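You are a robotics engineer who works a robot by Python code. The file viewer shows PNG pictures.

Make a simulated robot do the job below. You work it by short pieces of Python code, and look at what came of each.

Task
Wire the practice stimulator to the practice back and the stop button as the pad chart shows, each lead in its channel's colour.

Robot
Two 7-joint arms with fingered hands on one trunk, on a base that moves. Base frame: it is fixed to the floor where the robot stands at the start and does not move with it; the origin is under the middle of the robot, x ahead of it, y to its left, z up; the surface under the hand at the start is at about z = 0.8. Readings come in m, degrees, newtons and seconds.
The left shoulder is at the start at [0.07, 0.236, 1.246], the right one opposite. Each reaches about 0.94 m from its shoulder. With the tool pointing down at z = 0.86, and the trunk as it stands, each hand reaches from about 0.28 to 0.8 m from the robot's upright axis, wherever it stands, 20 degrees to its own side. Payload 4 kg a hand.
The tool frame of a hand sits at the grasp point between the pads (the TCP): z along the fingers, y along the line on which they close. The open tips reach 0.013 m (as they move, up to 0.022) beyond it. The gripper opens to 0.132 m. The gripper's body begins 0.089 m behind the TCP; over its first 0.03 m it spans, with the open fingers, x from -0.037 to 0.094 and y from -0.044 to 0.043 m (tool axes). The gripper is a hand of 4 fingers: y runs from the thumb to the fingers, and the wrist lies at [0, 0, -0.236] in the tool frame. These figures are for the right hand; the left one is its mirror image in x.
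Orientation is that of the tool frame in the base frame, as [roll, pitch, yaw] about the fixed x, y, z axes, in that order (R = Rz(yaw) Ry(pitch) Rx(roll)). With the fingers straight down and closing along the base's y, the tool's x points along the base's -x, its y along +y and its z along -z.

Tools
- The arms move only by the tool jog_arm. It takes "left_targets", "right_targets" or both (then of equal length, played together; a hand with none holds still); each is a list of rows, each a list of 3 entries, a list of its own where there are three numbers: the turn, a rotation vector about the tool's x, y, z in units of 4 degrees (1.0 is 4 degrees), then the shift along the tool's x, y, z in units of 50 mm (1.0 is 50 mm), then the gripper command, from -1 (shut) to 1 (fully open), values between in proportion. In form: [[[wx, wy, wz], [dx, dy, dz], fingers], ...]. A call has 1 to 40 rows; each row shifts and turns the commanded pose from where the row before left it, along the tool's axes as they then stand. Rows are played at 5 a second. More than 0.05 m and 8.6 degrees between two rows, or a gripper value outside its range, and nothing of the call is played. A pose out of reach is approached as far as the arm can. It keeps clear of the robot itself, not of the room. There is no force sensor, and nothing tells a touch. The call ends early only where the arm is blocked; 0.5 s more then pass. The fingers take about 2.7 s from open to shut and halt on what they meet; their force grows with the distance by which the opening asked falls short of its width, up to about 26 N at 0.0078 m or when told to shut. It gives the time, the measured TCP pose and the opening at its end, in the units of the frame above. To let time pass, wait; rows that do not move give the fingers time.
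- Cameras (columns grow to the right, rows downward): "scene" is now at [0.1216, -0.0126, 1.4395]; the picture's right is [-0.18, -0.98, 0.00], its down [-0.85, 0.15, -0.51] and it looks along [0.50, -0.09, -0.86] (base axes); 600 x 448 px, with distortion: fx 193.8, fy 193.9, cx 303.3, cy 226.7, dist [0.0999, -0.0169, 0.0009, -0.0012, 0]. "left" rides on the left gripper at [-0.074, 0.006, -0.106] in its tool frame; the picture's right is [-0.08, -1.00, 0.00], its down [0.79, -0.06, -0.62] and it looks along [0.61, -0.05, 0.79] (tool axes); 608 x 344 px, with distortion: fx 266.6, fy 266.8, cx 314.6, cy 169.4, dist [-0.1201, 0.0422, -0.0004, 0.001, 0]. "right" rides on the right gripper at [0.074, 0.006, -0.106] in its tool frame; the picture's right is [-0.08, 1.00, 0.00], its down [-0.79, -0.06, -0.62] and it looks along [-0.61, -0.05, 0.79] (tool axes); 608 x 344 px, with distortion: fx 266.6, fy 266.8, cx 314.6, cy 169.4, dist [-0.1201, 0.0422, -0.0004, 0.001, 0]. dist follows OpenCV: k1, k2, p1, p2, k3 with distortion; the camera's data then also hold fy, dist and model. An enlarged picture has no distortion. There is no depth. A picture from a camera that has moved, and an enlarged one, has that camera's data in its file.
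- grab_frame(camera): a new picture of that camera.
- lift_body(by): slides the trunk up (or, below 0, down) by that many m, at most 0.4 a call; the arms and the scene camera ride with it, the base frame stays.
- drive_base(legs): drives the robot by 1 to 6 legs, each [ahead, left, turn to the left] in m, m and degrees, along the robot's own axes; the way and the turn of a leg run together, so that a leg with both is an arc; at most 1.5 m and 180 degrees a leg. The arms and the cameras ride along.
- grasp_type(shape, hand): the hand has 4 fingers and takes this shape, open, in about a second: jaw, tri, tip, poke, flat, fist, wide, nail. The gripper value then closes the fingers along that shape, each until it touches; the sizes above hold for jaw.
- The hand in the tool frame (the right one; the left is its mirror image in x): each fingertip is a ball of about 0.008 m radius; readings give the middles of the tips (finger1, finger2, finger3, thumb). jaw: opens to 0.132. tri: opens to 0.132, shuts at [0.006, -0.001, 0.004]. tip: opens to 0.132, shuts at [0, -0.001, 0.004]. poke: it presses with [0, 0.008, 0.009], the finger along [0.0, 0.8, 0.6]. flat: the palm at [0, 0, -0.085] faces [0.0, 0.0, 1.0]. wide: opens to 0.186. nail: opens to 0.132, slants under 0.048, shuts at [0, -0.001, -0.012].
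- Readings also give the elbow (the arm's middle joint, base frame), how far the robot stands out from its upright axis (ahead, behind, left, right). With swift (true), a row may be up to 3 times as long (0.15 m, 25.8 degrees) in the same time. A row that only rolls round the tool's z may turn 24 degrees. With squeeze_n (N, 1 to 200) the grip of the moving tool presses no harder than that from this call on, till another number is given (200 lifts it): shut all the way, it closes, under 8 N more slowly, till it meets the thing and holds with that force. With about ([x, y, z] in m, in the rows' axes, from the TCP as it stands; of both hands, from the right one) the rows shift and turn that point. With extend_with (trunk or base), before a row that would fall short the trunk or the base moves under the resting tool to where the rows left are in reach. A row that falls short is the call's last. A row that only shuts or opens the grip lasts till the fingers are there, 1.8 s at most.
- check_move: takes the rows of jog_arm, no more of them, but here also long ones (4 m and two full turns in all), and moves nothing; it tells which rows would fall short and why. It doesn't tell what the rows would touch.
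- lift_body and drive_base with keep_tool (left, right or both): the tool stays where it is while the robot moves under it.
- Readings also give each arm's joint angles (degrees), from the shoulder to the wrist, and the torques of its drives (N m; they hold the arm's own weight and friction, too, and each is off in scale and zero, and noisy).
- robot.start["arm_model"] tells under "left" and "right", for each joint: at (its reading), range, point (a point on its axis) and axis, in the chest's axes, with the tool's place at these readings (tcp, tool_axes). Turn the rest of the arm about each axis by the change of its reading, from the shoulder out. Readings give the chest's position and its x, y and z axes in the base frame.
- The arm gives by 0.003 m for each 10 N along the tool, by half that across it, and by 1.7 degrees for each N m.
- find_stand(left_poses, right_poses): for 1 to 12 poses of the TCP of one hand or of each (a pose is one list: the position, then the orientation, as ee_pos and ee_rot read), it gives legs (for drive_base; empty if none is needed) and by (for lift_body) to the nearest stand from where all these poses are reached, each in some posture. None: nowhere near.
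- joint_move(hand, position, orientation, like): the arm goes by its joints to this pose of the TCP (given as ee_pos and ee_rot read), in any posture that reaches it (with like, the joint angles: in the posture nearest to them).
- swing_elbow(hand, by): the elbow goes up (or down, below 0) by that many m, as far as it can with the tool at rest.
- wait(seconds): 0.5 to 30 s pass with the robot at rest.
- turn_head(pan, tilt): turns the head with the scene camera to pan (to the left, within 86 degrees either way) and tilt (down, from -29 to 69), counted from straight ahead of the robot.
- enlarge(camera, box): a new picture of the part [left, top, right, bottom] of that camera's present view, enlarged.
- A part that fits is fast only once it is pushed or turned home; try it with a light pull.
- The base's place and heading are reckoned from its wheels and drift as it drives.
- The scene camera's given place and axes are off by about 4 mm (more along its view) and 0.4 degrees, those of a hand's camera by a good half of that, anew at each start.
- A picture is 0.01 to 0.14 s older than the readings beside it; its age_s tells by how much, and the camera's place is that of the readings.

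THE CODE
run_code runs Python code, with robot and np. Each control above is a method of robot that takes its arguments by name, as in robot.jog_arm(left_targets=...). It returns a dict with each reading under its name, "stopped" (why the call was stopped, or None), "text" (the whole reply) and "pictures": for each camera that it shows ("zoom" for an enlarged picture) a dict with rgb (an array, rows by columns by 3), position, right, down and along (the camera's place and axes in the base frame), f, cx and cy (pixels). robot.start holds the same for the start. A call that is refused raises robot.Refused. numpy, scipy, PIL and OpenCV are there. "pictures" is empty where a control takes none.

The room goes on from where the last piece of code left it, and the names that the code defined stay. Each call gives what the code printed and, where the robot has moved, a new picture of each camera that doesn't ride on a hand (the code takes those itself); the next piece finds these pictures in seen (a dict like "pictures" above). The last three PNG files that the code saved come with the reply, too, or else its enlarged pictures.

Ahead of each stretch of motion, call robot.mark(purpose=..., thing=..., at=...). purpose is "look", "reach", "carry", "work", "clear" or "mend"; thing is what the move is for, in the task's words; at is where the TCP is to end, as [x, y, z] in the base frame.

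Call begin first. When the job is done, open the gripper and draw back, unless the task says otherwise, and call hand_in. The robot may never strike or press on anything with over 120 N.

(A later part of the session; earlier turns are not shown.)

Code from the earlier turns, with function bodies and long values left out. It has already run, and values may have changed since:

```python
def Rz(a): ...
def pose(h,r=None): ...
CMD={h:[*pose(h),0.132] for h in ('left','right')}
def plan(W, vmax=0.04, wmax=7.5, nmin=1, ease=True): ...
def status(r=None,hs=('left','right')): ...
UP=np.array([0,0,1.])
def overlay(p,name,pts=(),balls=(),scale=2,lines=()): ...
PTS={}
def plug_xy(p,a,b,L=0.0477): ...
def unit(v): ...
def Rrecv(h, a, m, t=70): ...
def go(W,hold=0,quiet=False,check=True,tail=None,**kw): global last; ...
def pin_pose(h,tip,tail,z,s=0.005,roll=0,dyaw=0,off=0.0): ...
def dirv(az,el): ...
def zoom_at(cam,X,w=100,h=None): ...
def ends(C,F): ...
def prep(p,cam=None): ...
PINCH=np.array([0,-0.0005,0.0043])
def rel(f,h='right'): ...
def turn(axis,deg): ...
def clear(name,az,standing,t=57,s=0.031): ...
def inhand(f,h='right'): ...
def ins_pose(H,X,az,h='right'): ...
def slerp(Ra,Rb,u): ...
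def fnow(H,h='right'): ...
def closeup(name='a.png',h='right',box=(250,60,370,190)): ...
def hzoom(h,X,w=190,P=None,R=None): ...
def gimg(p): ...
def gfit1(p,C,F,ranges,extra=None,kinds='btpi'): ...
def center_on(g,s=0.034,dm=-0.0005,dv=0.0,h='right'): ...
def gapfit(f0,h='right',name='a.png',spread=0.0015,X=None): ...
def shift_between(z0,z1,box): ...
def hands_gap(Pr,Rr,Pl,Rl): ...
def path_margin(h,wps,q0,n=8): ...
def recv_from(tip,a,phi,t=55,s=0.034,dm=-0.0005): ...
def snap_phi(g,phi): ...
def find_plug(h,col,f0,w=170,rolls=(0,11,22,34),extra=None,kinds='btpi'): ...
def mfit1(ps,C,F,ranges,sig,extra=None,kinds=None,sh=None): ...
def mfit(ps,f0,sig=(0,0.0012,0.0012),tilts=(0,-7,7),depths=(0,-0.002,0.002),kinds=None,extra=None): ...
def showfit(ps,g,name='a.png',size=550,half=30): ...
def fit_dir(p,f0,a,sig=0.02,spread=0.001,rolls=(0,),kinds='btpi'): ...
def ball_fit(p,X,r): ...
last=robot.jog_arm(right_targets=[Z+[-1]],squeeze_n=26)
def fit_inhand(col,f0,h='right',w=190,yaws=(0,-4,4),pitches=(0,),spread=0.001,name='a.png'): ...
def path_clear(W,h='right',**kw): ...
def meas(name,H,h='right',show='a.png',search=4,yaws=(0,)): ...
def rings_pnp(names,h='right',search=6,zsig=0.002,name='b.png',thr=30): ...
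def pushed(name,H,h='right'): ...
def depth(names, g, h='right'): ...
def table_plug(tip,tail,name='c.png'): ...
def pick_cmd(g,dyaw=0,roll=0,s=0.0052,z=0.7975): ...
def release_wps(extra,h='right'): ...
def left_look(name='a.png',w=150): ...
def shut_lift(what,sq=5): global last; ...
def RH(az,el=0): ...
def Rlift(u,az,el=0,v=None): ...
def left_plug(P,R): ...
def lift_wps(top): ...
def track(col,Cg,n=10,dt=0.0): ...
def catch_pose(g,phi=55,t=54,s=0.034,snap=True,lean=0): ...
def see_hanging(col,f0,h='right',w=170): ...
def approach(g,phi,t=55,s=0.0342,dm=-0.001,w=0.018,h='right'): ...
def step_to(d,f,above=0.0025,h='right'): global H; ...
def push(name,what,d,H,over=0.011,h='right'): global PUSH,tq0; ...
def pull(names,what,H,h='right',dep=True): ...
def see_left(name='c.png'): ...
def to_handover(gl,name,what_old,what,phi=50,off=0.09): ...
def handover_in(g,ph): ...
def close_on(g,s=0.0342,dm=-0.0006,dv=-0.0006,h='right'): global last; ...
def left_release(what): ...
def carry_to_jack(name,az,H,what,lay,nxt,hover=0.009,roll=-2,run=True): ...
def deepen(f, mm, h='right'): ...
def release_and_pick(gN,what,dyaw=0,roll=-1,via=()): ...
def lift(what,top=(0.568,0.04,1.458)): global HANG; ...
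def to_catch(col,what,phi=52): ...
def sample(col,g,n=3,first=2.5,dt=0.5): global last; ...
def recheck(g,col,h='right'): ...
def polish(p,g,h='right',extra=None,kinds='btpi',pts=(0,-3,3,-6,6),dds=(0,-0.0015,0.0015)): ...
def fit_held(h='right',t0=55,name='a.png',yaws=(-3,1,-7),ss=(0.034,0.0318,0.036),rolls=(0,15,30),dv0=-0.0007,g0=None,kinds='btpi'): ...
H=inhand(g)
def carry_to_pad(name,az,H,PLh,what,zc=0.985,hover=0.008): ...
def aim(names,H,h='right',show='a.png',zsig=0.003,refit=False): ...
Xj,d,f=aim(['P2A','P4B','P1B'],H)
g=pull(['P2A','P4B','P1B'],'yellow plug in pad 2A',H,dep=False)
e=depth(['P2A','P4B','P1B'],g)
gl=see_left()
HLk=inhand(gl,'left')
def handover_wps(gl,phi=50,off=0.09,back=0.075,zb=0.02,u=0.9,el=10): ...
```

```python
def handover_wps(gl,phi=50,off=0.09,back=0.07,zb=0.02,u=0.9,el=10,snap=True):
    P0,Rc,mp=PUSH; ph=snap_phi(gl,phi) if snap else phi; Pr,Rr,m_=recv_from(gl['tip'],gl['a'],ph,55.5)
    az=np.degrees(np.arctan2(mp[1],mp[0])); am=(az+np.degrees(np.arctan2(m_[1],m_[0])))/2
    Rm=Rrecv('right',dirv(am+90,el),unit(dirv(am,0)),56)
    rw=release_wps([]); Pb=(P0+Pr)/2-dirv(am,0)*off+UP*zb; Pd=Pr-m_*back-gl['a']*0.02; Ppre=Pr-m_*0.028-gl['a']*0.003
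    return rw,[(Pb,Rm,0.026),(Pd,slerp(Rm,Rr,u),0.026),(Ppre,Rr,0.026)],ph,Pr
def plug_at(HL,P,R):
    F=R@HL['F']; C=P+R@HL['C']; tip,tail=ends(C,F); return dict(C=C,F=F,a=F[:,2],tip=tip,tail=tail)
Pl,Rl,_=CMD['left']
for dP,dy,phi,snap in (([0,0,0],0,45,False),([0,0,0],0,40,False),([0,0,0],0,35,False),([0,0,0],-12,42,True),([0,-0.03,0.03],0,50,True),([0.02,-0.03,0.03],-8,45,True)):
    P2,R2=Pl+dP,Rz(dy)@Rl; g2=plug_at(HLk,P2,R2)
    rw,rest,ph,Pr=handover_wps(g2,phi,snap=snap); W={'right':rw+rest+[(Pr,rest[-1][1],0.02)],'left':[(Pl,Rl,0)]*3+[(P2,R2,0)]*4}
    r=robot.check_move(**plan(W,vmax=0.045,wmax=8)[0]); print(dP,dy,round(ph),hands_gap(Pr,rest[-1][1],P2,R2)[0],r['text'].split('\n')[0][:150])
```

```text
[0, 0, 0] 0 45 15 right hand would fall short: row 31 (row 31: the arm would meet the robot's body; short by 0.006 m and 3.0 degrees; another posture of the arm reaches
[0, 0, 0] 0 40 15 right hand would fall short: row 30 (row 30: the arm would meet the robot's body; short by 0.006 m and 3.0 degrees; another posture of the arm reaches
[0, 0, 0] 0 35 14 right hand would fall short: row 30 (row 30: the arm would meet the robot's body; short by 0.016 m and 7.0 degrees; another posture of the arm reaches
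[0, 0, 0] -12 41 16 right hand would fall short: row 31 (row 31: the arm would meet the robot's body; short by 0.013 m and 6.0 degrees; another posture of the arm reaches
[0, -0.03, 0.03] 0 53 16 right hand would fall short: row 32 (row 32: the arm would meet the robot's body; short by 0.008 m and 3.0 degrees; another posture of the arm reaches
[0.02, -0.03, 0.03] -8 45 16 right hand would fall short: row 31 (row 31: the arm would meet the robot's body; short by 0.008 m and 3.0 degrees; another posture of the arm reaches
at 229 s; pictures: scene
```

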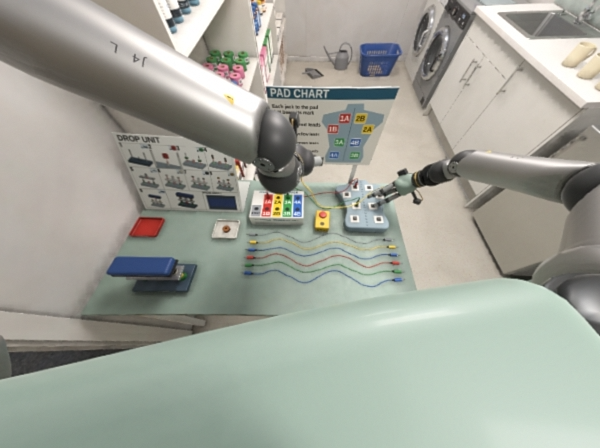

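```python
def tryit(g2,extra_left=None,**kw):
    rw,rest,ph,Pr=handover_wps(g2,**kw); W={'right':rw+rest+[(Pr,rest[-1][1],0.02)]}
    rows=plan(W,vmax=0.045,wmax=8)[0]
    if len(rows['right_targets'])>40: print(kw,'too long'); return
    r=robot.check_move(**rows); print(kw,round(ph),len(rows['right_targets']),hands_gap(Pr,rest[-1][1],*CMD['left'][:2])[0],r['text'].split('\n')[0][:120])
for kw in (dict(phi=99),dict(phi=99,off=0.11),dict(phi=75,snap=False),dict(el=-25),dict(el=45),dict(off=0.15),dict(zb=0.12),dict(zb=-0.03)):
    tryit(gl,**kw)
```

```text
{'phi': 99} 93 37 16 right hand would fall short: row 14, 15, 16, 17, 18, 19, 20, 21, 22, 23, 24, 25, 26, 27, 28, 29, 30, 31, 32, 33, 34, 36 
{'phi': 99, 'off': 0.11} 93 37 16 right hand would fall short: row 14, 15, 16, 17, 18, 19, 20, 21, 22, 23, 24, 25, 26, 27, 28, 29, 30, 31, 32, 34, 36, 37 
{'phi': 75, 'snap': False} 75 36 17 right hand would fall short: row 16, 17, 18, 20 (row 16: joint 6 at its end (1 is at the shoulder); short by 0.014 m and
{'el': -25} 54 36 15 right hand would fall short: row 32 (row 32: the arm would meet the robot's body; short by 0.005 m and 3.0 degrees; anot
{'el': 45} 54 36 15 right hand would fall short: row 14, 15, 16, 17, 18, 19, 20, 21, 22 (row 14: the arm is stretched; short by 0.004 m and 
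{'off': 0.15} 54 36 15 right hand would fall short: row 32 (row 32: the arm would meet the robot's body; short by 0.009 m and 3.0 degrees; anot
{'zb': 0.12} 54 36 15 right hand would fall short: row 32 (row 32: the arm would meet the robot's body; short by 0.008 m and 3.0 degrees; anot
{'zb': -0.03} 54 36 15 every row is in reach
at 229 s; pictures: scene
```

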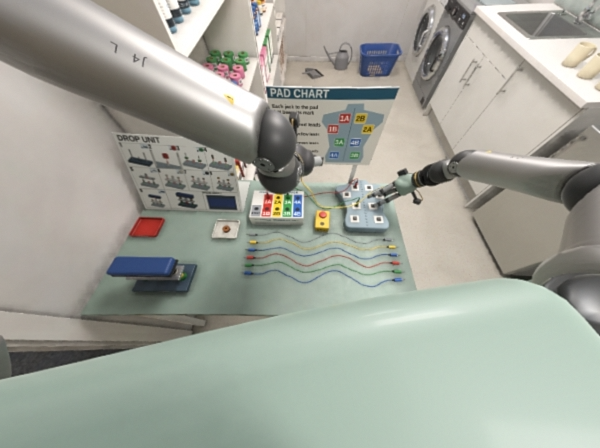

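```python
def handover_wps(gl,phi=50,off=0.09,back=0.07,zb=0.02,u=0.9,el=10,snap=True,dam=0,fb=0.5):
    P0,Rc,mp=PUSH; ph=snap_phi(gl,phi) if snap else phi; Pr,Rr,m_=recv_from(gl['tip'],gl['a'],ph,55.5)
    az=np.degrees(np.arctan2(mp[1],mp[0])); am=(az+np.degrees(np.arctan2(m_[1],m_[0])))/2
    Rm=Rrecv('right',dirv(am+dam+90,el),unit(dirv(am+dam,0)),56)
    rw=release_wps([]); Pb=P0+fb*(Pr-P0)-dirv(am,0)*off+UP*zb; Pd=Pr-m_*back-gl['a']*0.02; Ppre=Pr-m_*0.028-gl['a']*0.003
    return rw,[(Pb,Rm,0.026),(Pd,slerp(Rm,Rr,u),0.026),(Ppre,Rr,0.026)],ph,Pr
def room(g2,**kw):
    rw,rest,ph,Pr=handover_wps(g2,**kw); W={'right':[rw[-1]]+rest+[(Pr,rest[-1][1],0.02)]}
    rows=plan(W,vmax=0.048,wmax=8.3,ease=False)[0]['right_targets']; n=len(rows); rows=rows+[[[0,0,1.6],[0,0,0],rows[-1][2]]]*(40-n)
    t=robot.check_move(right_targets=rows)['text'].split('\n')[0]
    import re; k=re.search(r'row (\d+)',t) if 'every row' not in t else None
    print(kw,n,'spare rows',(int(k.group(1))-1-n) if k else f'>{40-n}',t[:110] if k and int(k.group(1))<=n else '')
for kw in (dict(zb=-0.03),dict(zb=-0.02,dam=-20),dict(zb=0.0,dam=-20),dict(zb=0.0,dam=-40),dict(zb=-0.02,dam=20),dict(zb=-0.02,el=-15),dict(zb=-0.02,el=25),dict(zb=-0.02,off=0.06)):
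    room(gl,**kw)
```

```text
{'zb': -0.03} 32 spare rows -18 right hand would fall short: row 15, 30 (row 15: joint 6 at its end (1 is at the shoulder); short by 0.008 m a
{'zb': -0.02, 'dam': -20} 32 spare rows -2 right hand would fall short: row 31 (row 31: the arm would meet the robot's body; short by 0.01 m and 2.0 degr
{'zb': 0.0, 'dam': -20} 32 spare rows >8 
{'zb': 0.0, 'dam': -40} 33 spare rows >7 
{'zb': -0.02, 'dam': 20} 33 spare rows -23 right hand would fall short: row 11, 12, 13, 14, 15, 16, 17, 19 (row 11: the arm is stretched; short by 0.007 
{'zb': -0.02, 'el': -15} 32 spare rows -4 right hand would fall short: row 29 (row 29: the arm would meet the robot's body; short by 0.011 m and 5.0 deg
{'zb': -0.02, 'el': 25} 32 spare rows -20 right hand would fall short: row 13, 14, 15, 16, 18 (row 13: joint 6 at its end (1 is at the shoulder); short 
{'zb': -0.02, 'off': 0.06} 32 spare rows >8
at 229 s; pictures: scene
```

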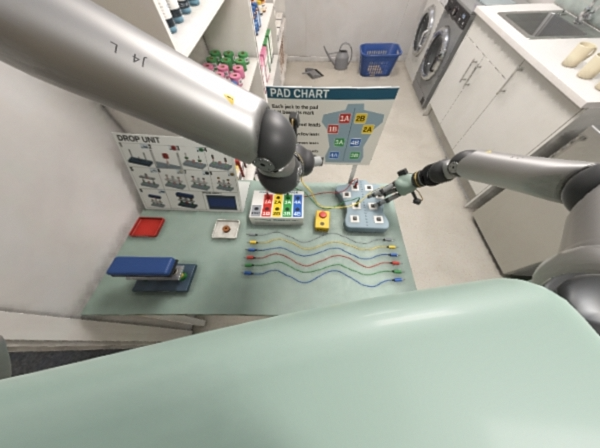

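```python
def to_handover(gl,name,what_old,what,phi=50,cands=None,released=False):
    cands=cands or [dict(zb=0.0,dam=-25),dict(zb=0.0,dam=-40),dict(zb=0.02,dam=-20),dict(zb=0.0,dam=-30,off=0.07),dict(zb=0.02,dam=0),dict(zb=-0.02,off=0.06)]
    rw,rest,ph,Pr=handover_wps(gl,phi)
    if not released:
        robot.mark(purpose='clear',thing=what_old,at=rw[-1][0].tolist())
        go({'right':rw},vmax=0.025,ease=False,quiet=True); overlay(hzoom('right',PTS[name]+UP*0.015,170),'c.png')
    for kw in cands:
        rw,rest,ph,Pr=handover_wps(gl,phi,**kw); rows=plan({'right':rest})[0]['right_targets']
        t=robot.check_move(right_targets=rows+[[[0,0,0],[-0.15,0,0.1],rows[-1][2]]]*min(3,40-len(rows)))['text']
        if 'every row is in reach' in t: break
        print(kw,t[:120])
    else: raise RuntimeError('no path')
    print(kw); path_clear({'right':rest})
    robot.mark(purpose='reach',thing=what,at=Pr.tolist())
    go({'right':rest},quiet=True); print('t',last['t'],'phi',round(ph),last['right_joint angles'],last['right_elbow'])
    return see_pair(),ph
def see_pair():
    g0=fnow(HLk,'left'); p=hzoom('right',g0['C'],170); pl=hzoom('left',g0['C'],190)
    g1=fit_dir(p,g0,g0['a'],0.03,spread=0.002); g=mfit([p,pl],g1,tilts=(0,),depths=(0,-0.002,0.002),kinds=['bti','bti'])
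    print(round(g['score']),g['n'],g['shmm'],'vs left cam',((g['C']-g0['C'])*1000).round(1),g['a'].round(3),end=' '); rel(g); showfit([p,pl],g); return g
g,ph=to_handover(gl,'P2A','yellow plug in pad 2A','yellow lead, plug for jack 2A')
overlay(zoom_at('scene',np.array([0.78,-0.12,0.85]),130),'b.png')
```

```text
{'zb': 0.0, 'dam': -25}
max x 0.744 min z 0.87 hands gap 14 rows 34
t 239.3 phi 54 [-18.7, -8.9, 0.7, 112.3, -25.0, 29.1, 119.5] [0.1288, -0.1816, 1.0162]
172 ['166/177', '83/100'] [[-0.0, -0.0], [0.0, -0.5]] vs left cam [-0.8  0.2  1.1] [ 0.519 -0.081  0.851] {'s': 38.3, 'dm': -30.3, 'dv': 6.0, 't': 55.7, 'yaw': -0.8}
at 239 s; pictures: scene, c.png, a.png, b.png
```

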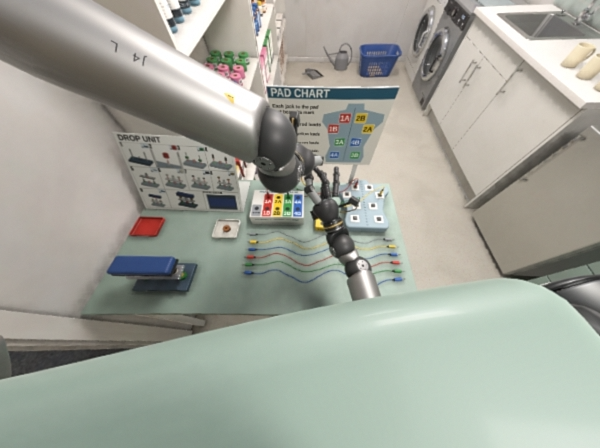

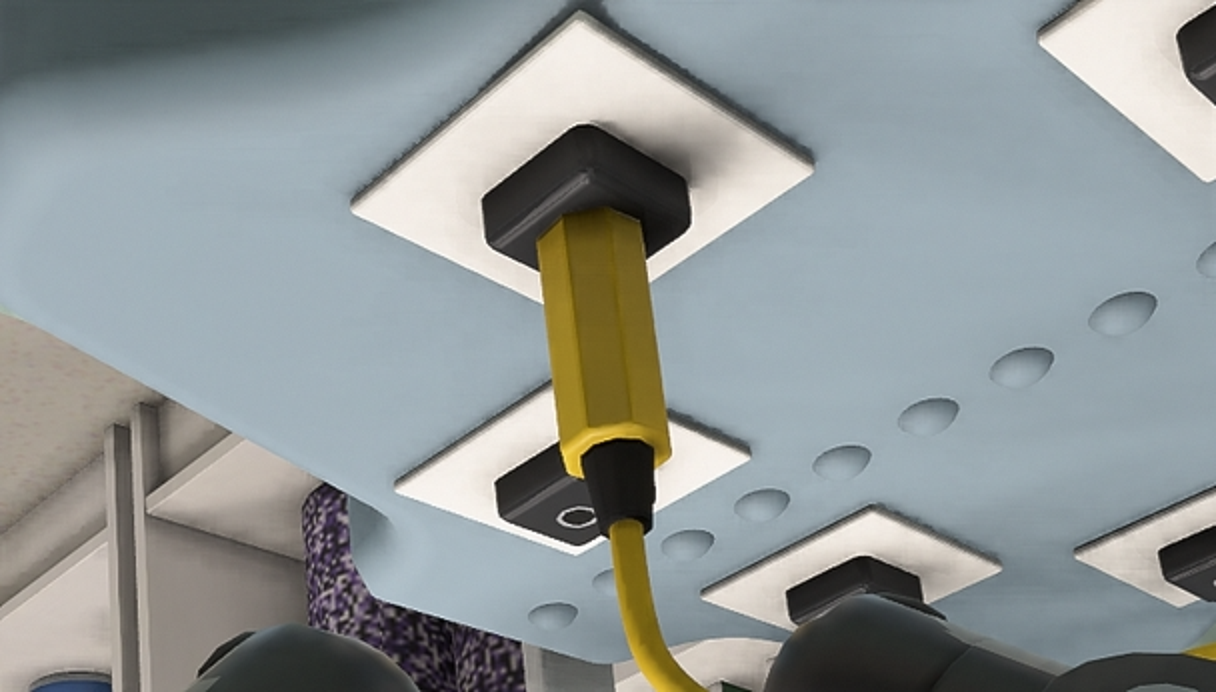

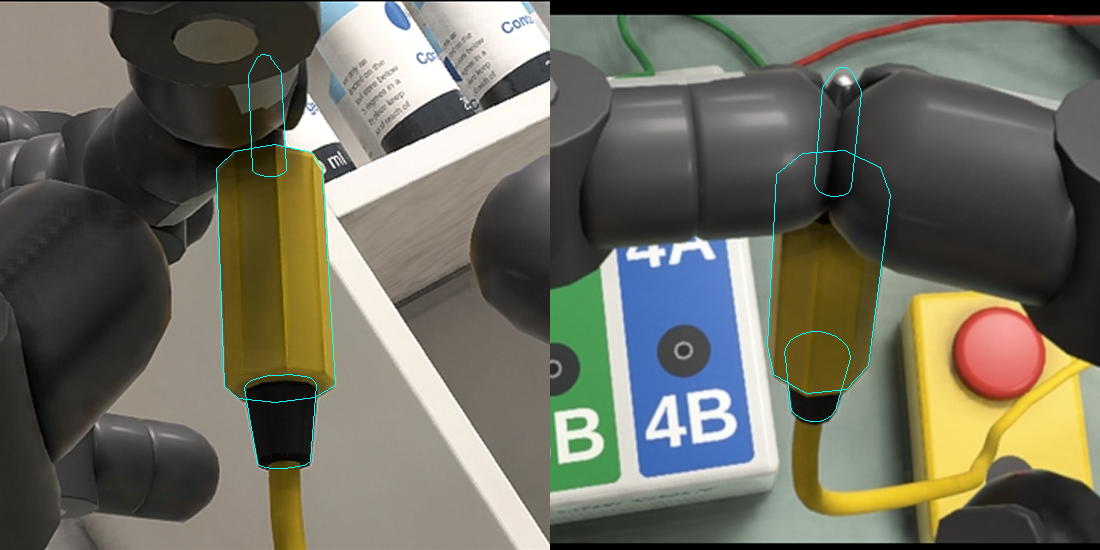

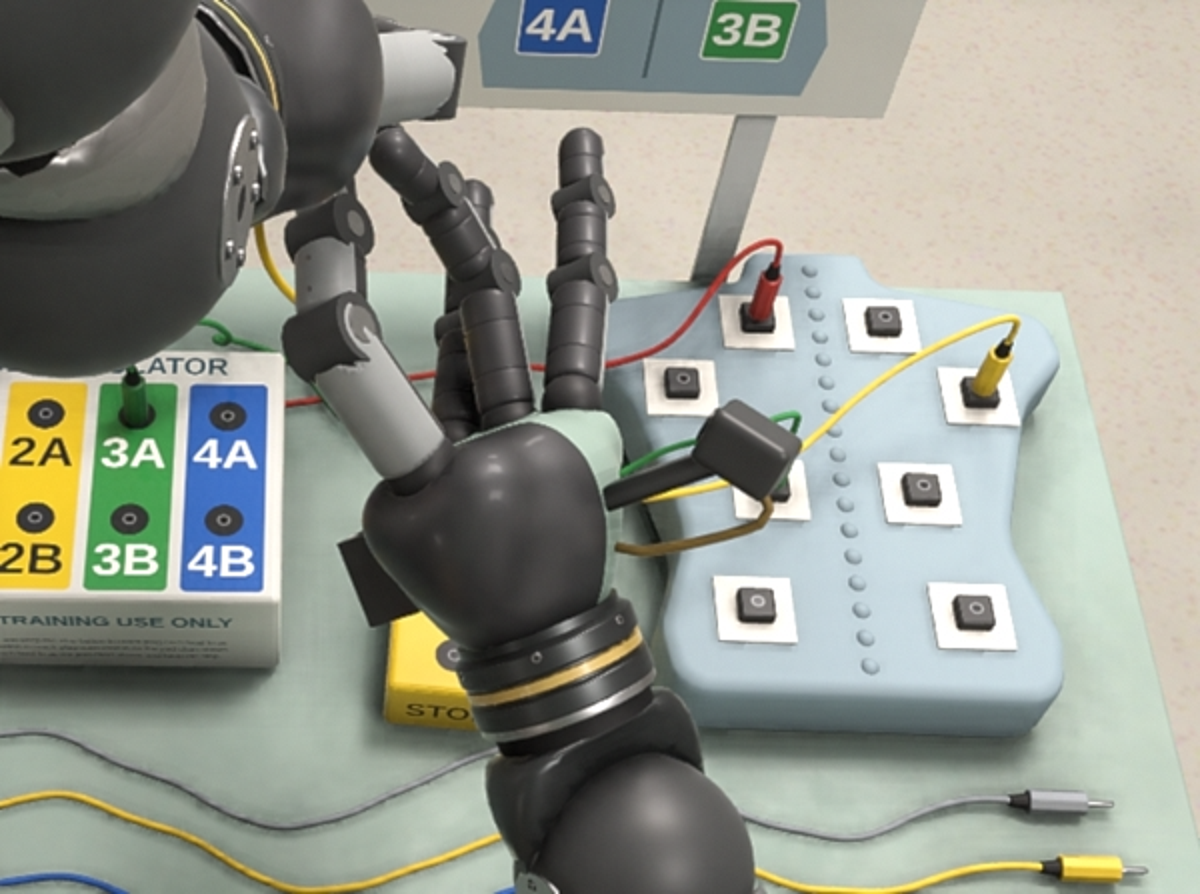

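```python
status(); print(last['text'][:300])
overlay(robot.grab_frame(camera='left')['pictures']['left'],'a.png')
```

```text
t 239.3 stopped None chest [0.1043, -0.0002, 1.351]
left [0.6779 0.0349 1.1706] err mm [-2.1  4.9  0.6] deg [-0.   0.2  0.2] w 0.0 q [122.6, 3.5, -118.3, 118.5, -52.6, -40.7, -89.9]
    tips [[-23.0, 80.1, 2.8], [0.2, 6.3, -10.2], [22.1, 81.7, 2.6], [0.6, -7.9, -13.3]] tq [16.81, 3.37, 6.66, -2.65, -0.1, -0.95, -0.14]
right [0.6434 0.0058 1.1455] err mm [-0.  -2.7 -2. ] deg [ 0.2 -0.1 -0.6] w 0.0274 q [-18.7, -8.9, 0.7, 112.3, -25.0, 29.1, 119.5]
    tips [[23.4, 102.3, -11.6], [0.2, 21.3, 5.2], [-23.1, 101.9, -12.3], [-0.6, -23.1, 2.5]] tq [5.66, -3.42, -2.3, 6.15, -0.17, 1.31, 0.13]
t: 239.3
left_ee_pos: [0.6779, 0.0349, 1.1706]
left_ee_rot: [-179.9, 57.8, 170.3]
left_grip_width: 0.0
left_shape: nail
left_fingertips: [[-0.023, 0.0801, 0.0028], [0.0002, 0.0063, -0.0102], [0.0221, 0.0817, 0.0026], [0.0006, -0.0079, -0.0133]]
left_joint angles: [122.6, 3.5, -118.3, 118.5, -52.6, -
at 239 s; pictures: a.png
```

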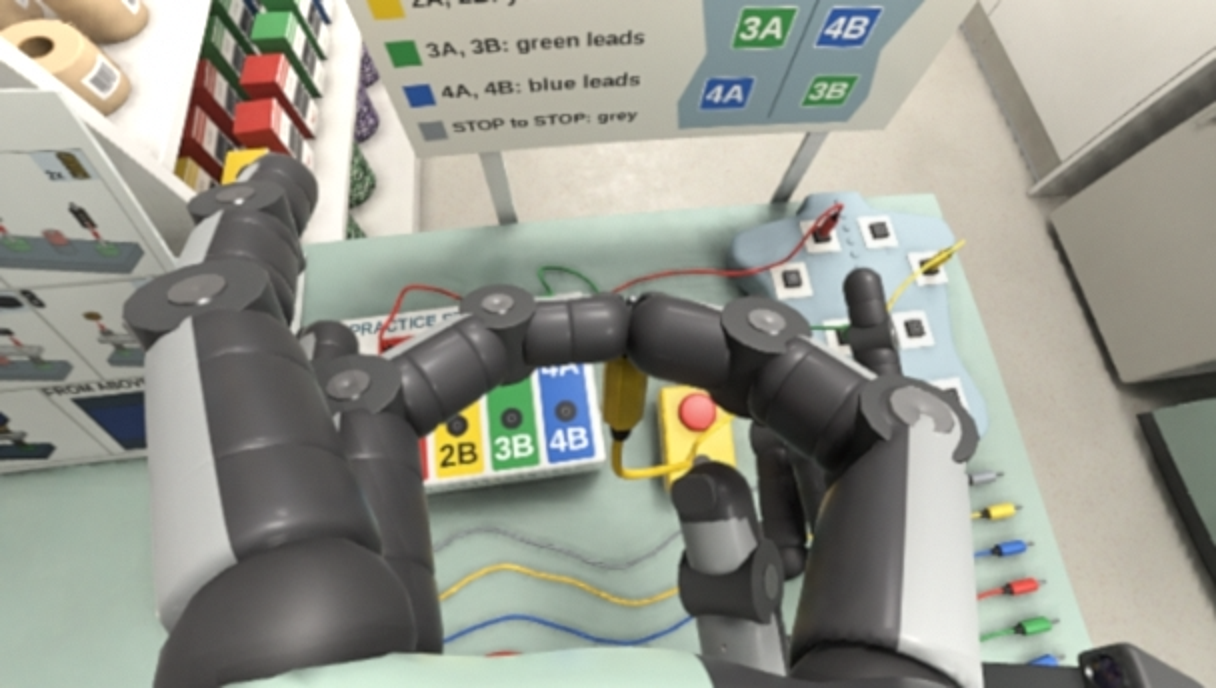

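```python
def handover_in(g,ph):
    Pr,Rr,m_=recv_from(g['tip'],g['a'],ph,55.5,0.0342,-0.001); G=Pr+Rr@PINCH
    Rr=turn(m_,-2.0*np.sign(np.cross(m_,g['a'])@Rr[:,1])*-1)@Rr if False else Rr
    Pr=Pr-Rr[:,1]*0.0008; P,R=pose('right'); Pc,Rc,_=CMD['right']; Pr=Pr+(Pc-P); Rr=(Rc@R.T)@Rr
    go({'right':[(Pr-m_*0.012,Rr,0.024),(Pr,Rr,0.019)]},vmax=0.011,quiet=True)
    p=hzoom('right',g['C'],190); pl=hzoom('left',g['C'],190); g0=fnow(HLk,'left')
    g1=fit_dir(p,dict(g,C=g0['C']),g['a'],0.02,spread=0.002,kinds='bti'); print('one cam',round(g1['score']),g1['n'],end=' '); rel(g1)
    g2=mfit([p,pl],g1,tilts=(0,),depths=(0,-0.002,0.002),kinds=['bti','bti']); print('two cams',round(g2['score']),g2['n'],g2['shmm'],end=' '); rel(g2); showfit([p,pl],g2); return g1,g2
g1,g2=handover_in(g,ph); print(last['right_joint angles'],last['right_elbow'])
```

```text
one cam 117 b99/100 t36/36 p0/0 i31/32  {'s': 32.4, 'dm': -0.9, 'dv': -1.3, 't': 53.3, 'yaw': -0.1}
two cams 156 ['169/179', '84/91'] [[0.0, 0.0], [0.9, -0.7]] {'s': 32.7, 'dm': -1.3, 'dv': -1.2, 't': 53.6, 'yaw': -0.1}
[-15.3, -10.0, -1.7, 109.1, -24.4, 28.3, 116.8] [0.1519, -0.17, 1.0135]
at 241 s; pictures: scene, a.png
```

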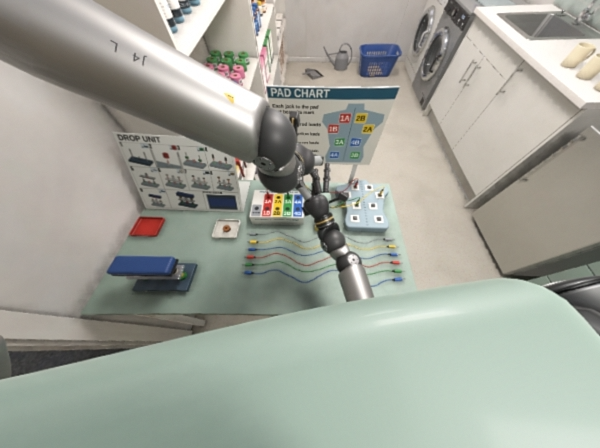

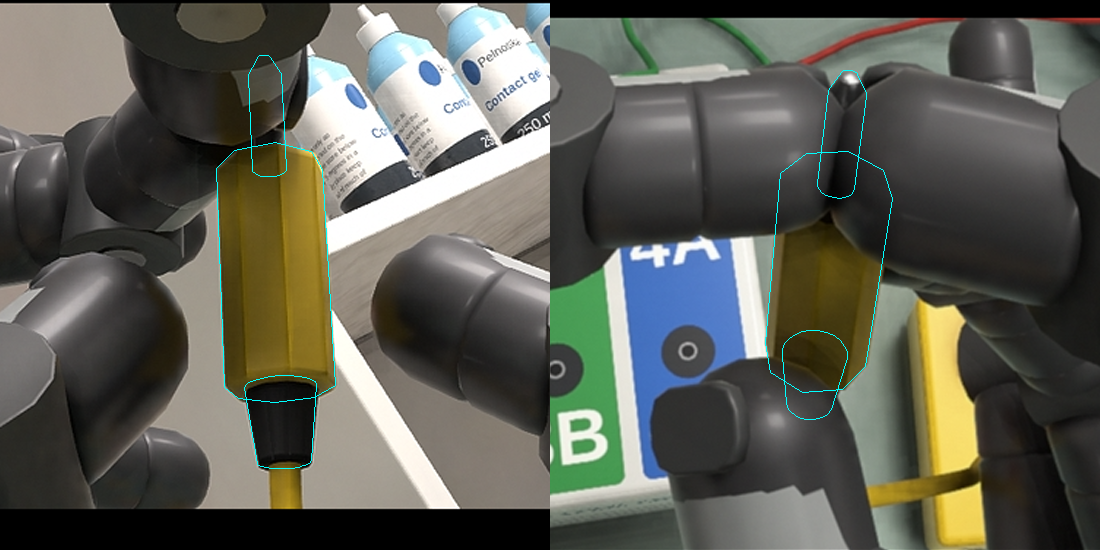

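```python
def snap_phi(g,phi):
    a=g['a']; m=dirv(phi,0); m=unit(m-a*(m@a)); F=g['F']; ang=np.degrees(np.arctan2(m@F[:,1],m@F[:,0])); an=np.radians(np.round(ang/45)*45); m2=np.cos(an)*F[:,0]+np.sin(an)*F[:,1]
    m2=m2-a*m2[2]/a[2]; return np.degrees(np.arctan2(m2[1],m2[0]))
close_on(g2)
assert 0.007<last['right_grip_width']<0.011
left_release('yellow lead, handed to the right hand')
g=fit_held(); H=inhand(g)
pA=prep(zoom_at('scene',PTS['P3A']+UP*0.03,100)); pB=hzoom('left',PTS['P3A']+UP*0.03,130); overlay(pA,'b.png'); overlay(pB,'c.png')
```

```text
shift [ 0.   0.4 -1.7]
t 241.9 w 0.0089
[(100, np.float64(55.3)), (99, np.float64(55.3)), (99, np.float64(55.3)), (99, np.float64(55.3))] b70/83 t35/35 p16/42 i35/35  {'s': 33.1, 'dm': 1.6, 'dv': -0.6, 't': 55.3, 'yaw': -1.4}
at 245 s; pictures: scene, a.png, b.png, c.png
```

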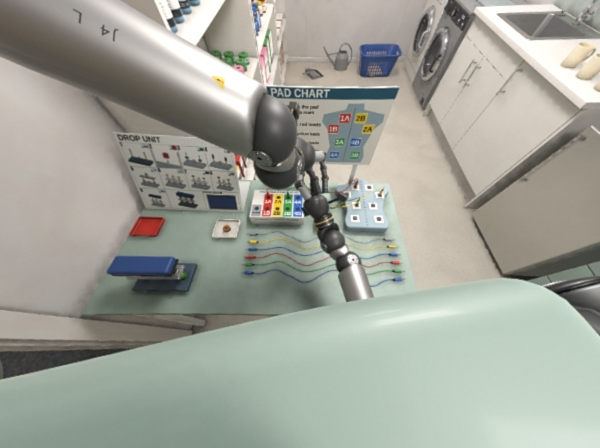

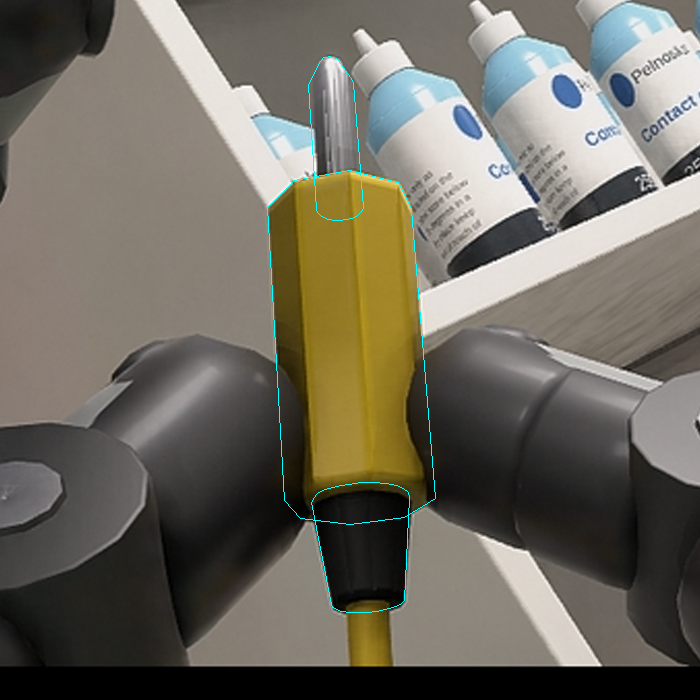

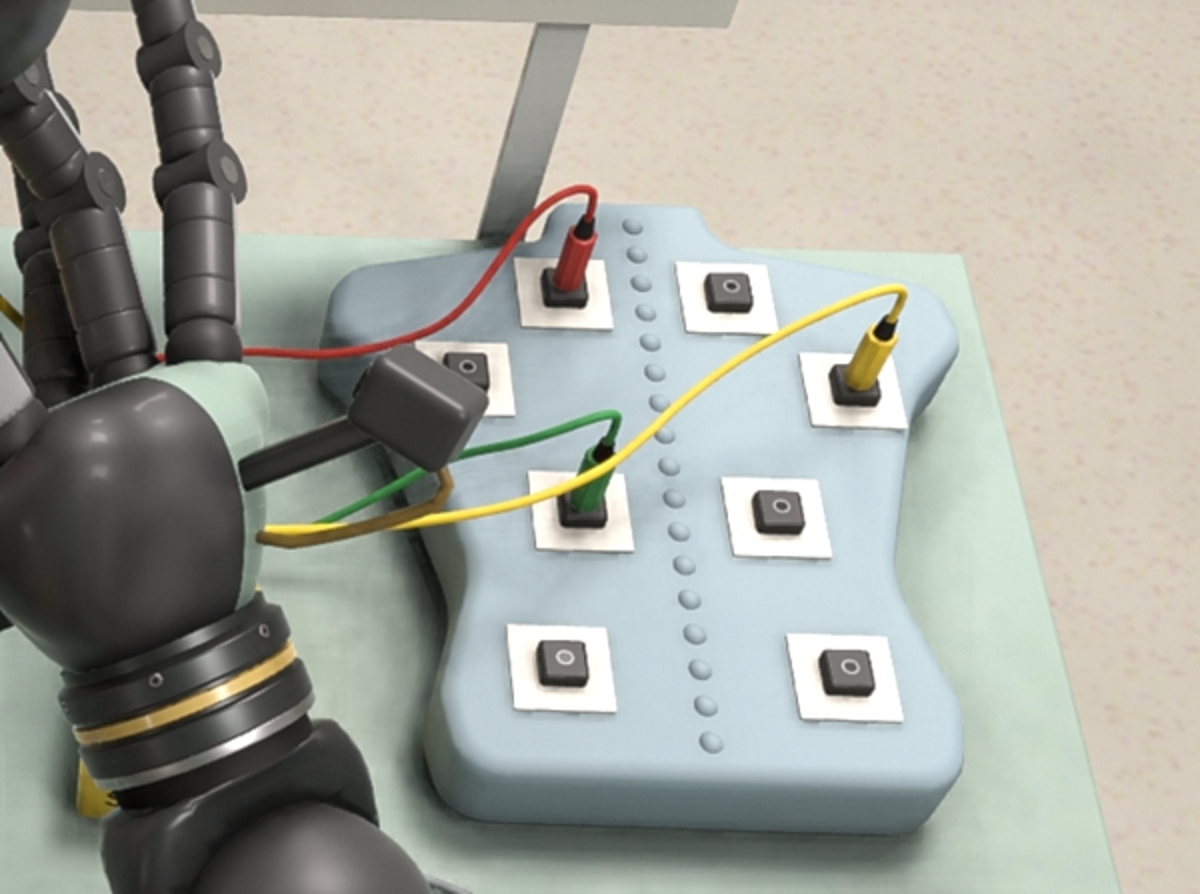

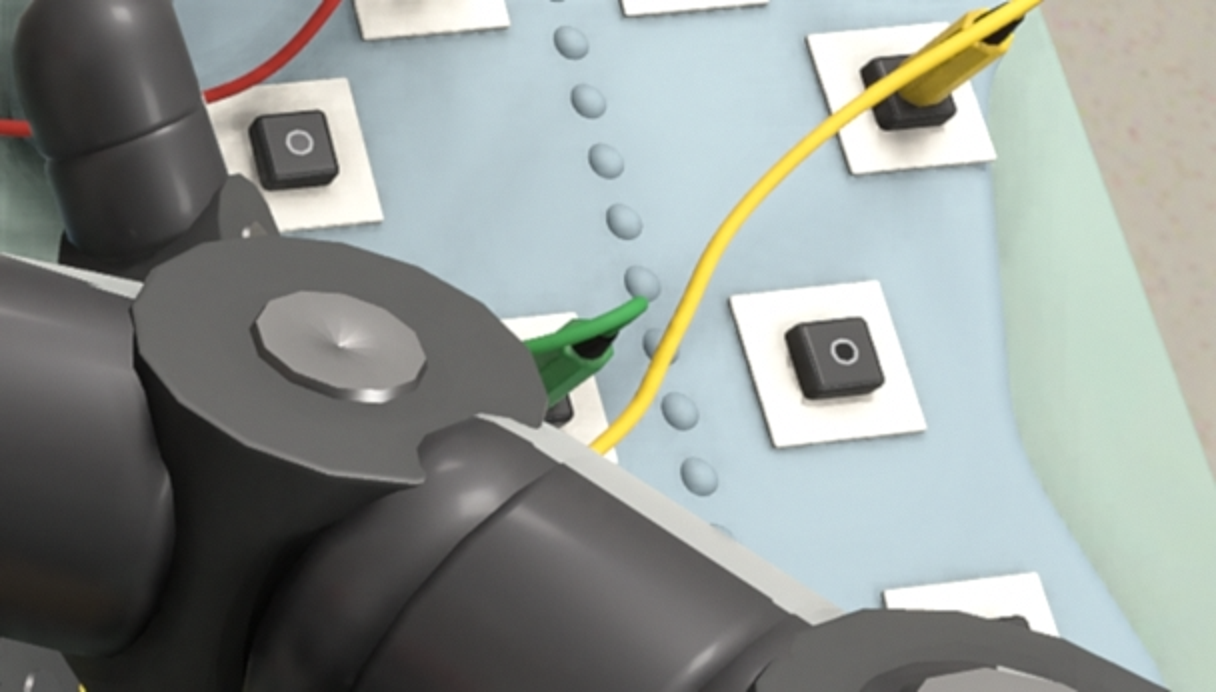

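```python
for az in (10,20,30,40,50): print(az,np.round(clear('J2A',az,['J1A','J3A'],t=55,s=0.034)))
ps=prep(zoom_at('scene',np.array([0.48,0.24,0.805]),100)); overlay(ps,'b.png')
def jack_wps(name,az,H,mids,nxt,hover=0.008,roll=-1,am=40,dyaw=0):
    # mids: [(position,u)], u<=1 runs from the present turn to the half-way turn, u>1 on to the turn for the jack
    PJ,RJ=ins_pose(H,PTS[name]+UP*hover,az); Pc,Rc,_=CMD['right']; Pl,Rl,wl=CMD['left']; Rm=Rrecv('right',dirv(am+90,10),dirv(am,0),56)
    rw=[(np.array(p,float),slerp(Rc,Rm,u) if u<=1 else slerp(Rm,RJ,u-1),0) for p,u in mids]+[(PJ+[0.003,0,0.035],RJ,0),(PJ,RJ,0)]
    if nxt is not None:
        Ph,Rh=pin_pose('left',nxt[0].copy(),nxt[1].copy(),0.835,roll=roll,dyaw=dyaw)
        lw=[(Pl+[-0.04,0.08,0.02],slerp(Rl,Rh,0.15),wl),(np.array([max(0.52,Ph[0]),0.22,1.10]),slerp(Rl,Rh,0.7),wl),(Ph+[0.015,-0.005,0.11],Rh,wl)]
        n=len(rw)-len(lw); lw+=[(Ph+(lw[2][0]-Ph)*(1-(k+1)/n)**2,Rh,wl) for k in range(n)]
    else:
        lw=[(Pl+(PARK-Pl)*min(1,(k+1)/3),slerp(Rl,RPARK,min(1,(k+1)/3)),wl) for k in range(len(rw))]
    return {'right':rw,'left':lw}
def tail_dist(W,H,pad,**kw):
    pp,rr=plan(W,**kw)[1]['right']; print('tail to tail max',max(np.linalg.norm(plug_at(H,P,R)['tail']-PTS[pad]-UP*0.034) for P,R in zip(pp,rr)).round(3))
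```

```text
10 [21. 22.  5.]
20 [16. 15. 12.]
30 [10.  8. 19.]
40 [ 6.  0. 25.]
50 [ 2. -7. 30.]
at 245 s; pictures: b.png
```

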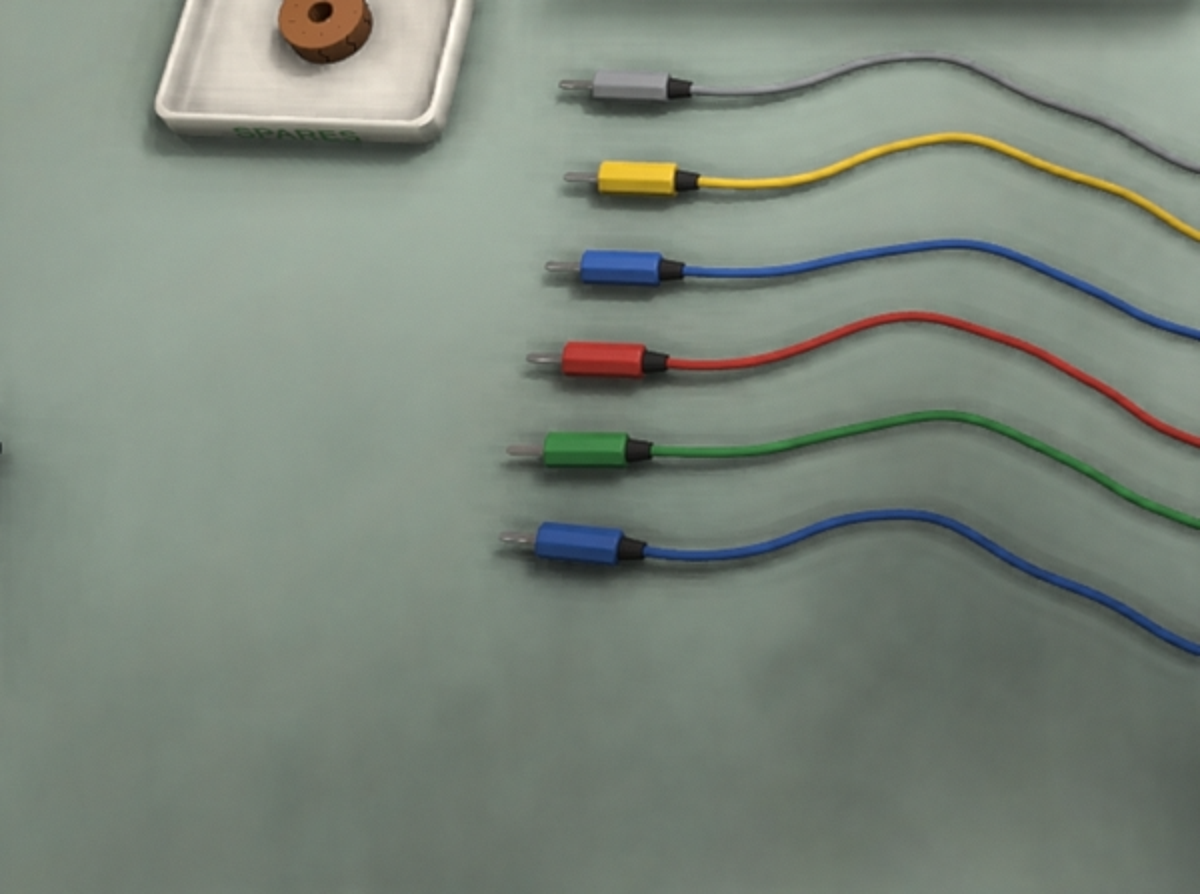

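```python
tipN,tailN=plug_xy(ps,(499,539),(645,551)); print(tipN,tailN)
W=jack_wps('J2A',25,H,[((0.69,0.01,1.15),0.3),((0.735,0.05,1.235),1.0),((0.82,0.085,1.215),1.7),((0.835,0.165,1.06),2),((0.825,0.165,0.985),2)],(tipN,tailN),dyaw=5)
path_clear(W,vmax=0.045,wmax=8); tail_dist(W,H,'P2A'); 
rows=plan(W,vmax=0.045,wmax=8)[0]; n=len(rows['right_targets']); print(n)
print(robot.check_move(**{k:v[:40] for k,v in rows.items()})['text'])
```

```text
[0.4494 0.2632 0.8055] [0.4476 0.2155 0.8055]
max x 0.894 min z 0.887 hands gap 32 rows 37
tail to tail max 0.521
37
every row is in reach
left fingertips at the last pose, as now bent (base frame): [[0.343, 0.278, 0.849], [0.435, 0.26, 0.846], [0.348, 0.232, 0.848], [0.461, 0.261, 0.848]]
right fingertips at the last pose, as now bent (base frame): [[0.7, 0.167, 0.892], [0.771, 0.155, 0.903], [0.718, 0.201, 0.917], [0.791, 0.145, 0.903]]
at 245 s; pictures: scene
```

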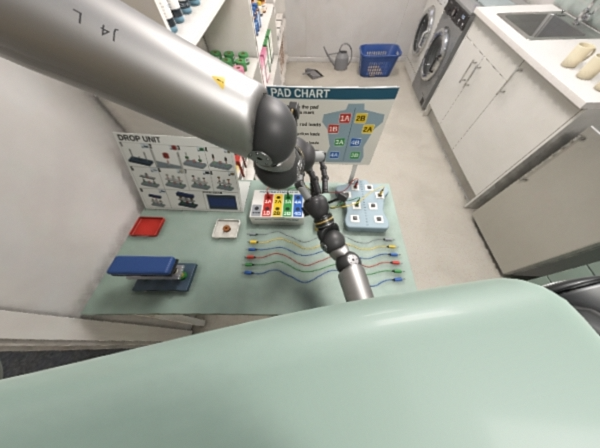

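```python
robot.mark(purpose='carry',thing='yellow lead, plug for jack 2A',at=W['right'][-1][0].tolist())
go(W,vmax=0.045,wmax=8,quiet=True); print(last['t'],last['right_joint angles'])
Xj,d,f=aim(['J2A','J2B','J1B','JSTOP'],H,refit=True)
overlay(robot.grab_frame(camera='right')['pictures']['right'],'c.png'); overlay(zoom_at('scene',np.array([0.78,-0.05,0.85]),170),'b.png')
```

```text
253.2 [78.8, 20.3, -106.6, 69.1, -32.3, 0.3, -2.7]
J2A 87 [-0.2 -0.3  0. ]; J2B 88 [0.2 0.  0. ]; J1B 82 [ 0.3 -0.3  0. ]; JSTOP 90 [ 0.4 -1.2  0. ]; 
 offset mm [ 0.2  0.6 -0.7] +- [0.1 0.2 0.1] yaw -0.07 rms 0.53
[(98, np.float64(55.5)), (98, np.float64(55.5)), (98, np.float64(55.5)), (98, np.float64(55.5))] b74/80 t34/34 p30/46 i23/33  {'s': 33.5, 'dm': 1.3, 'dv': -0.6, 't': 55.5, 'yaw': -2.1}
tip->ring mm [-2.8 -1.  -7.8] tilt 0.6
at 253 s; pictures: scene, a.png, c.png, b.png
```

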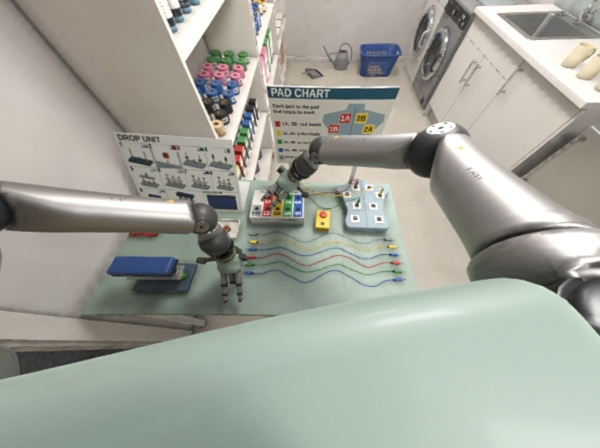

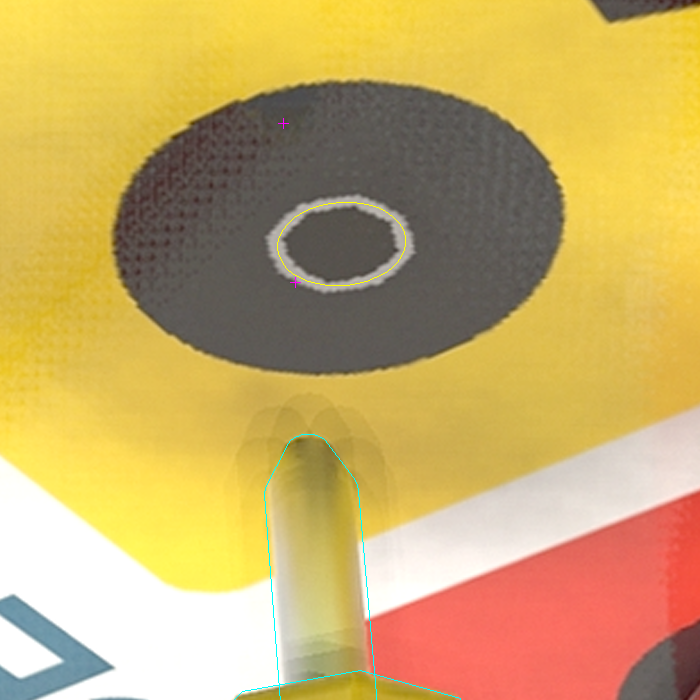

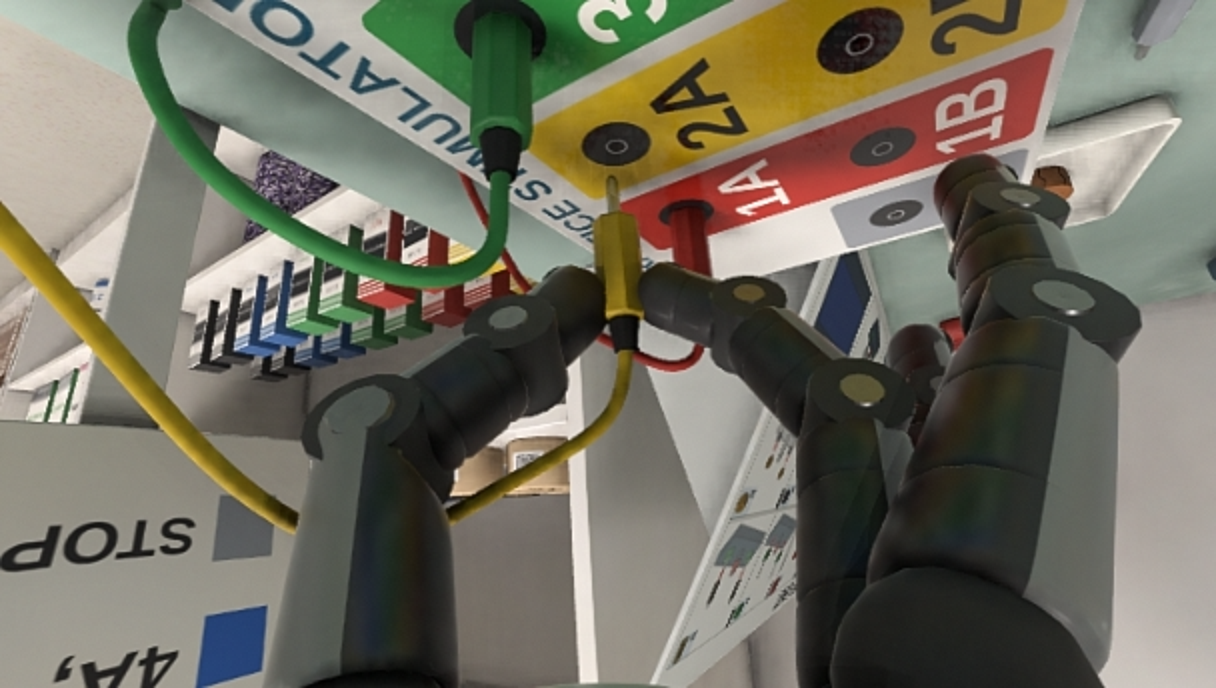

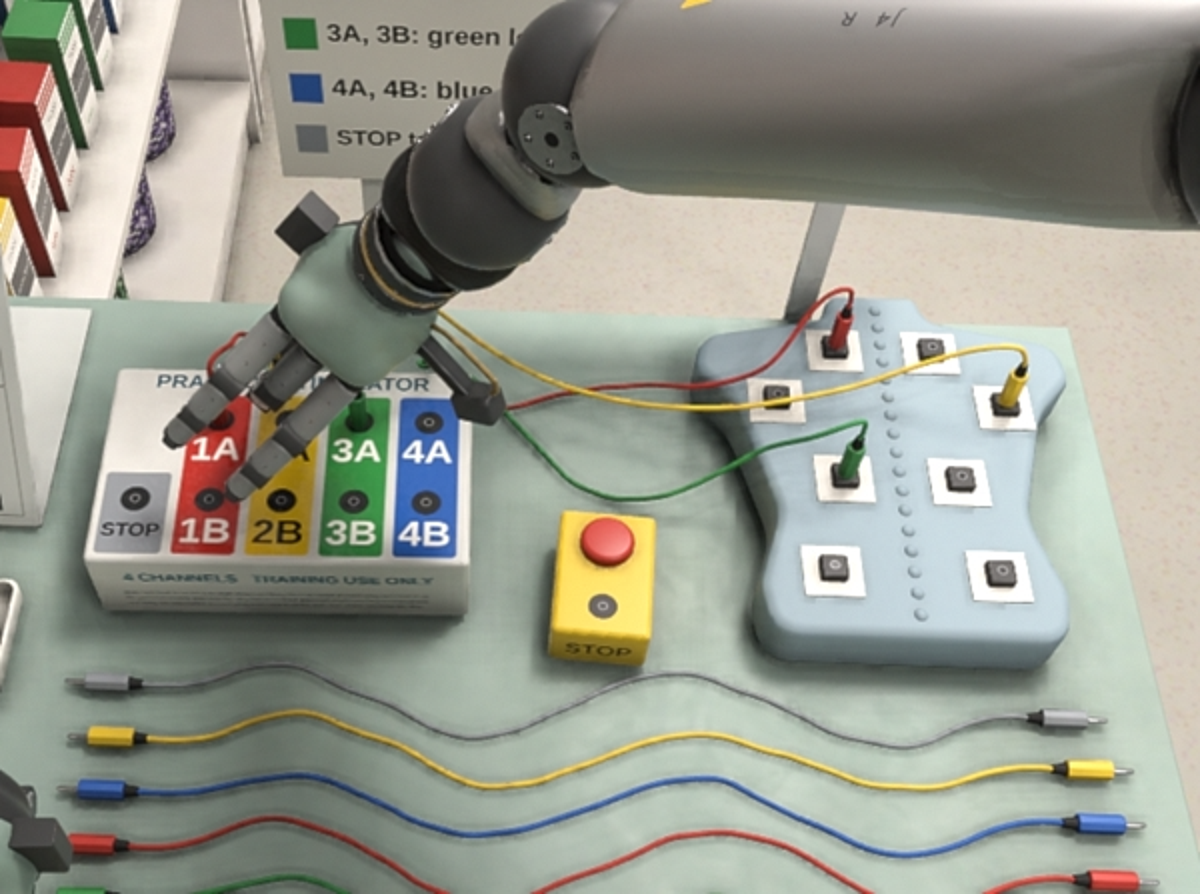

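```python
f=deepen(f,0.3); step_to(Xj-f['tip'],f,above=0.003)
Xj,d,f=aim(['J2A','J2B','J1B','JSTOP'],H)
```

```text
J2A 72 [-1.  -0.8  0. ]; J2B 89 [-0.6 -0.7  0. ]; J1B 90 [-0.7 -1.1  0. ]; JSTOP 90 [-0.6 -1.6  0. ]; 
 offset mm [-0.7 -0.1 -0.6] +- [0.1 0.2 0.1] yaw -0.02 rms 0.35
tip->ring mm [-0.4  1.3 -2.5] tilt 0.7
at 254 s; pictures: scene, b.png, a.png
```

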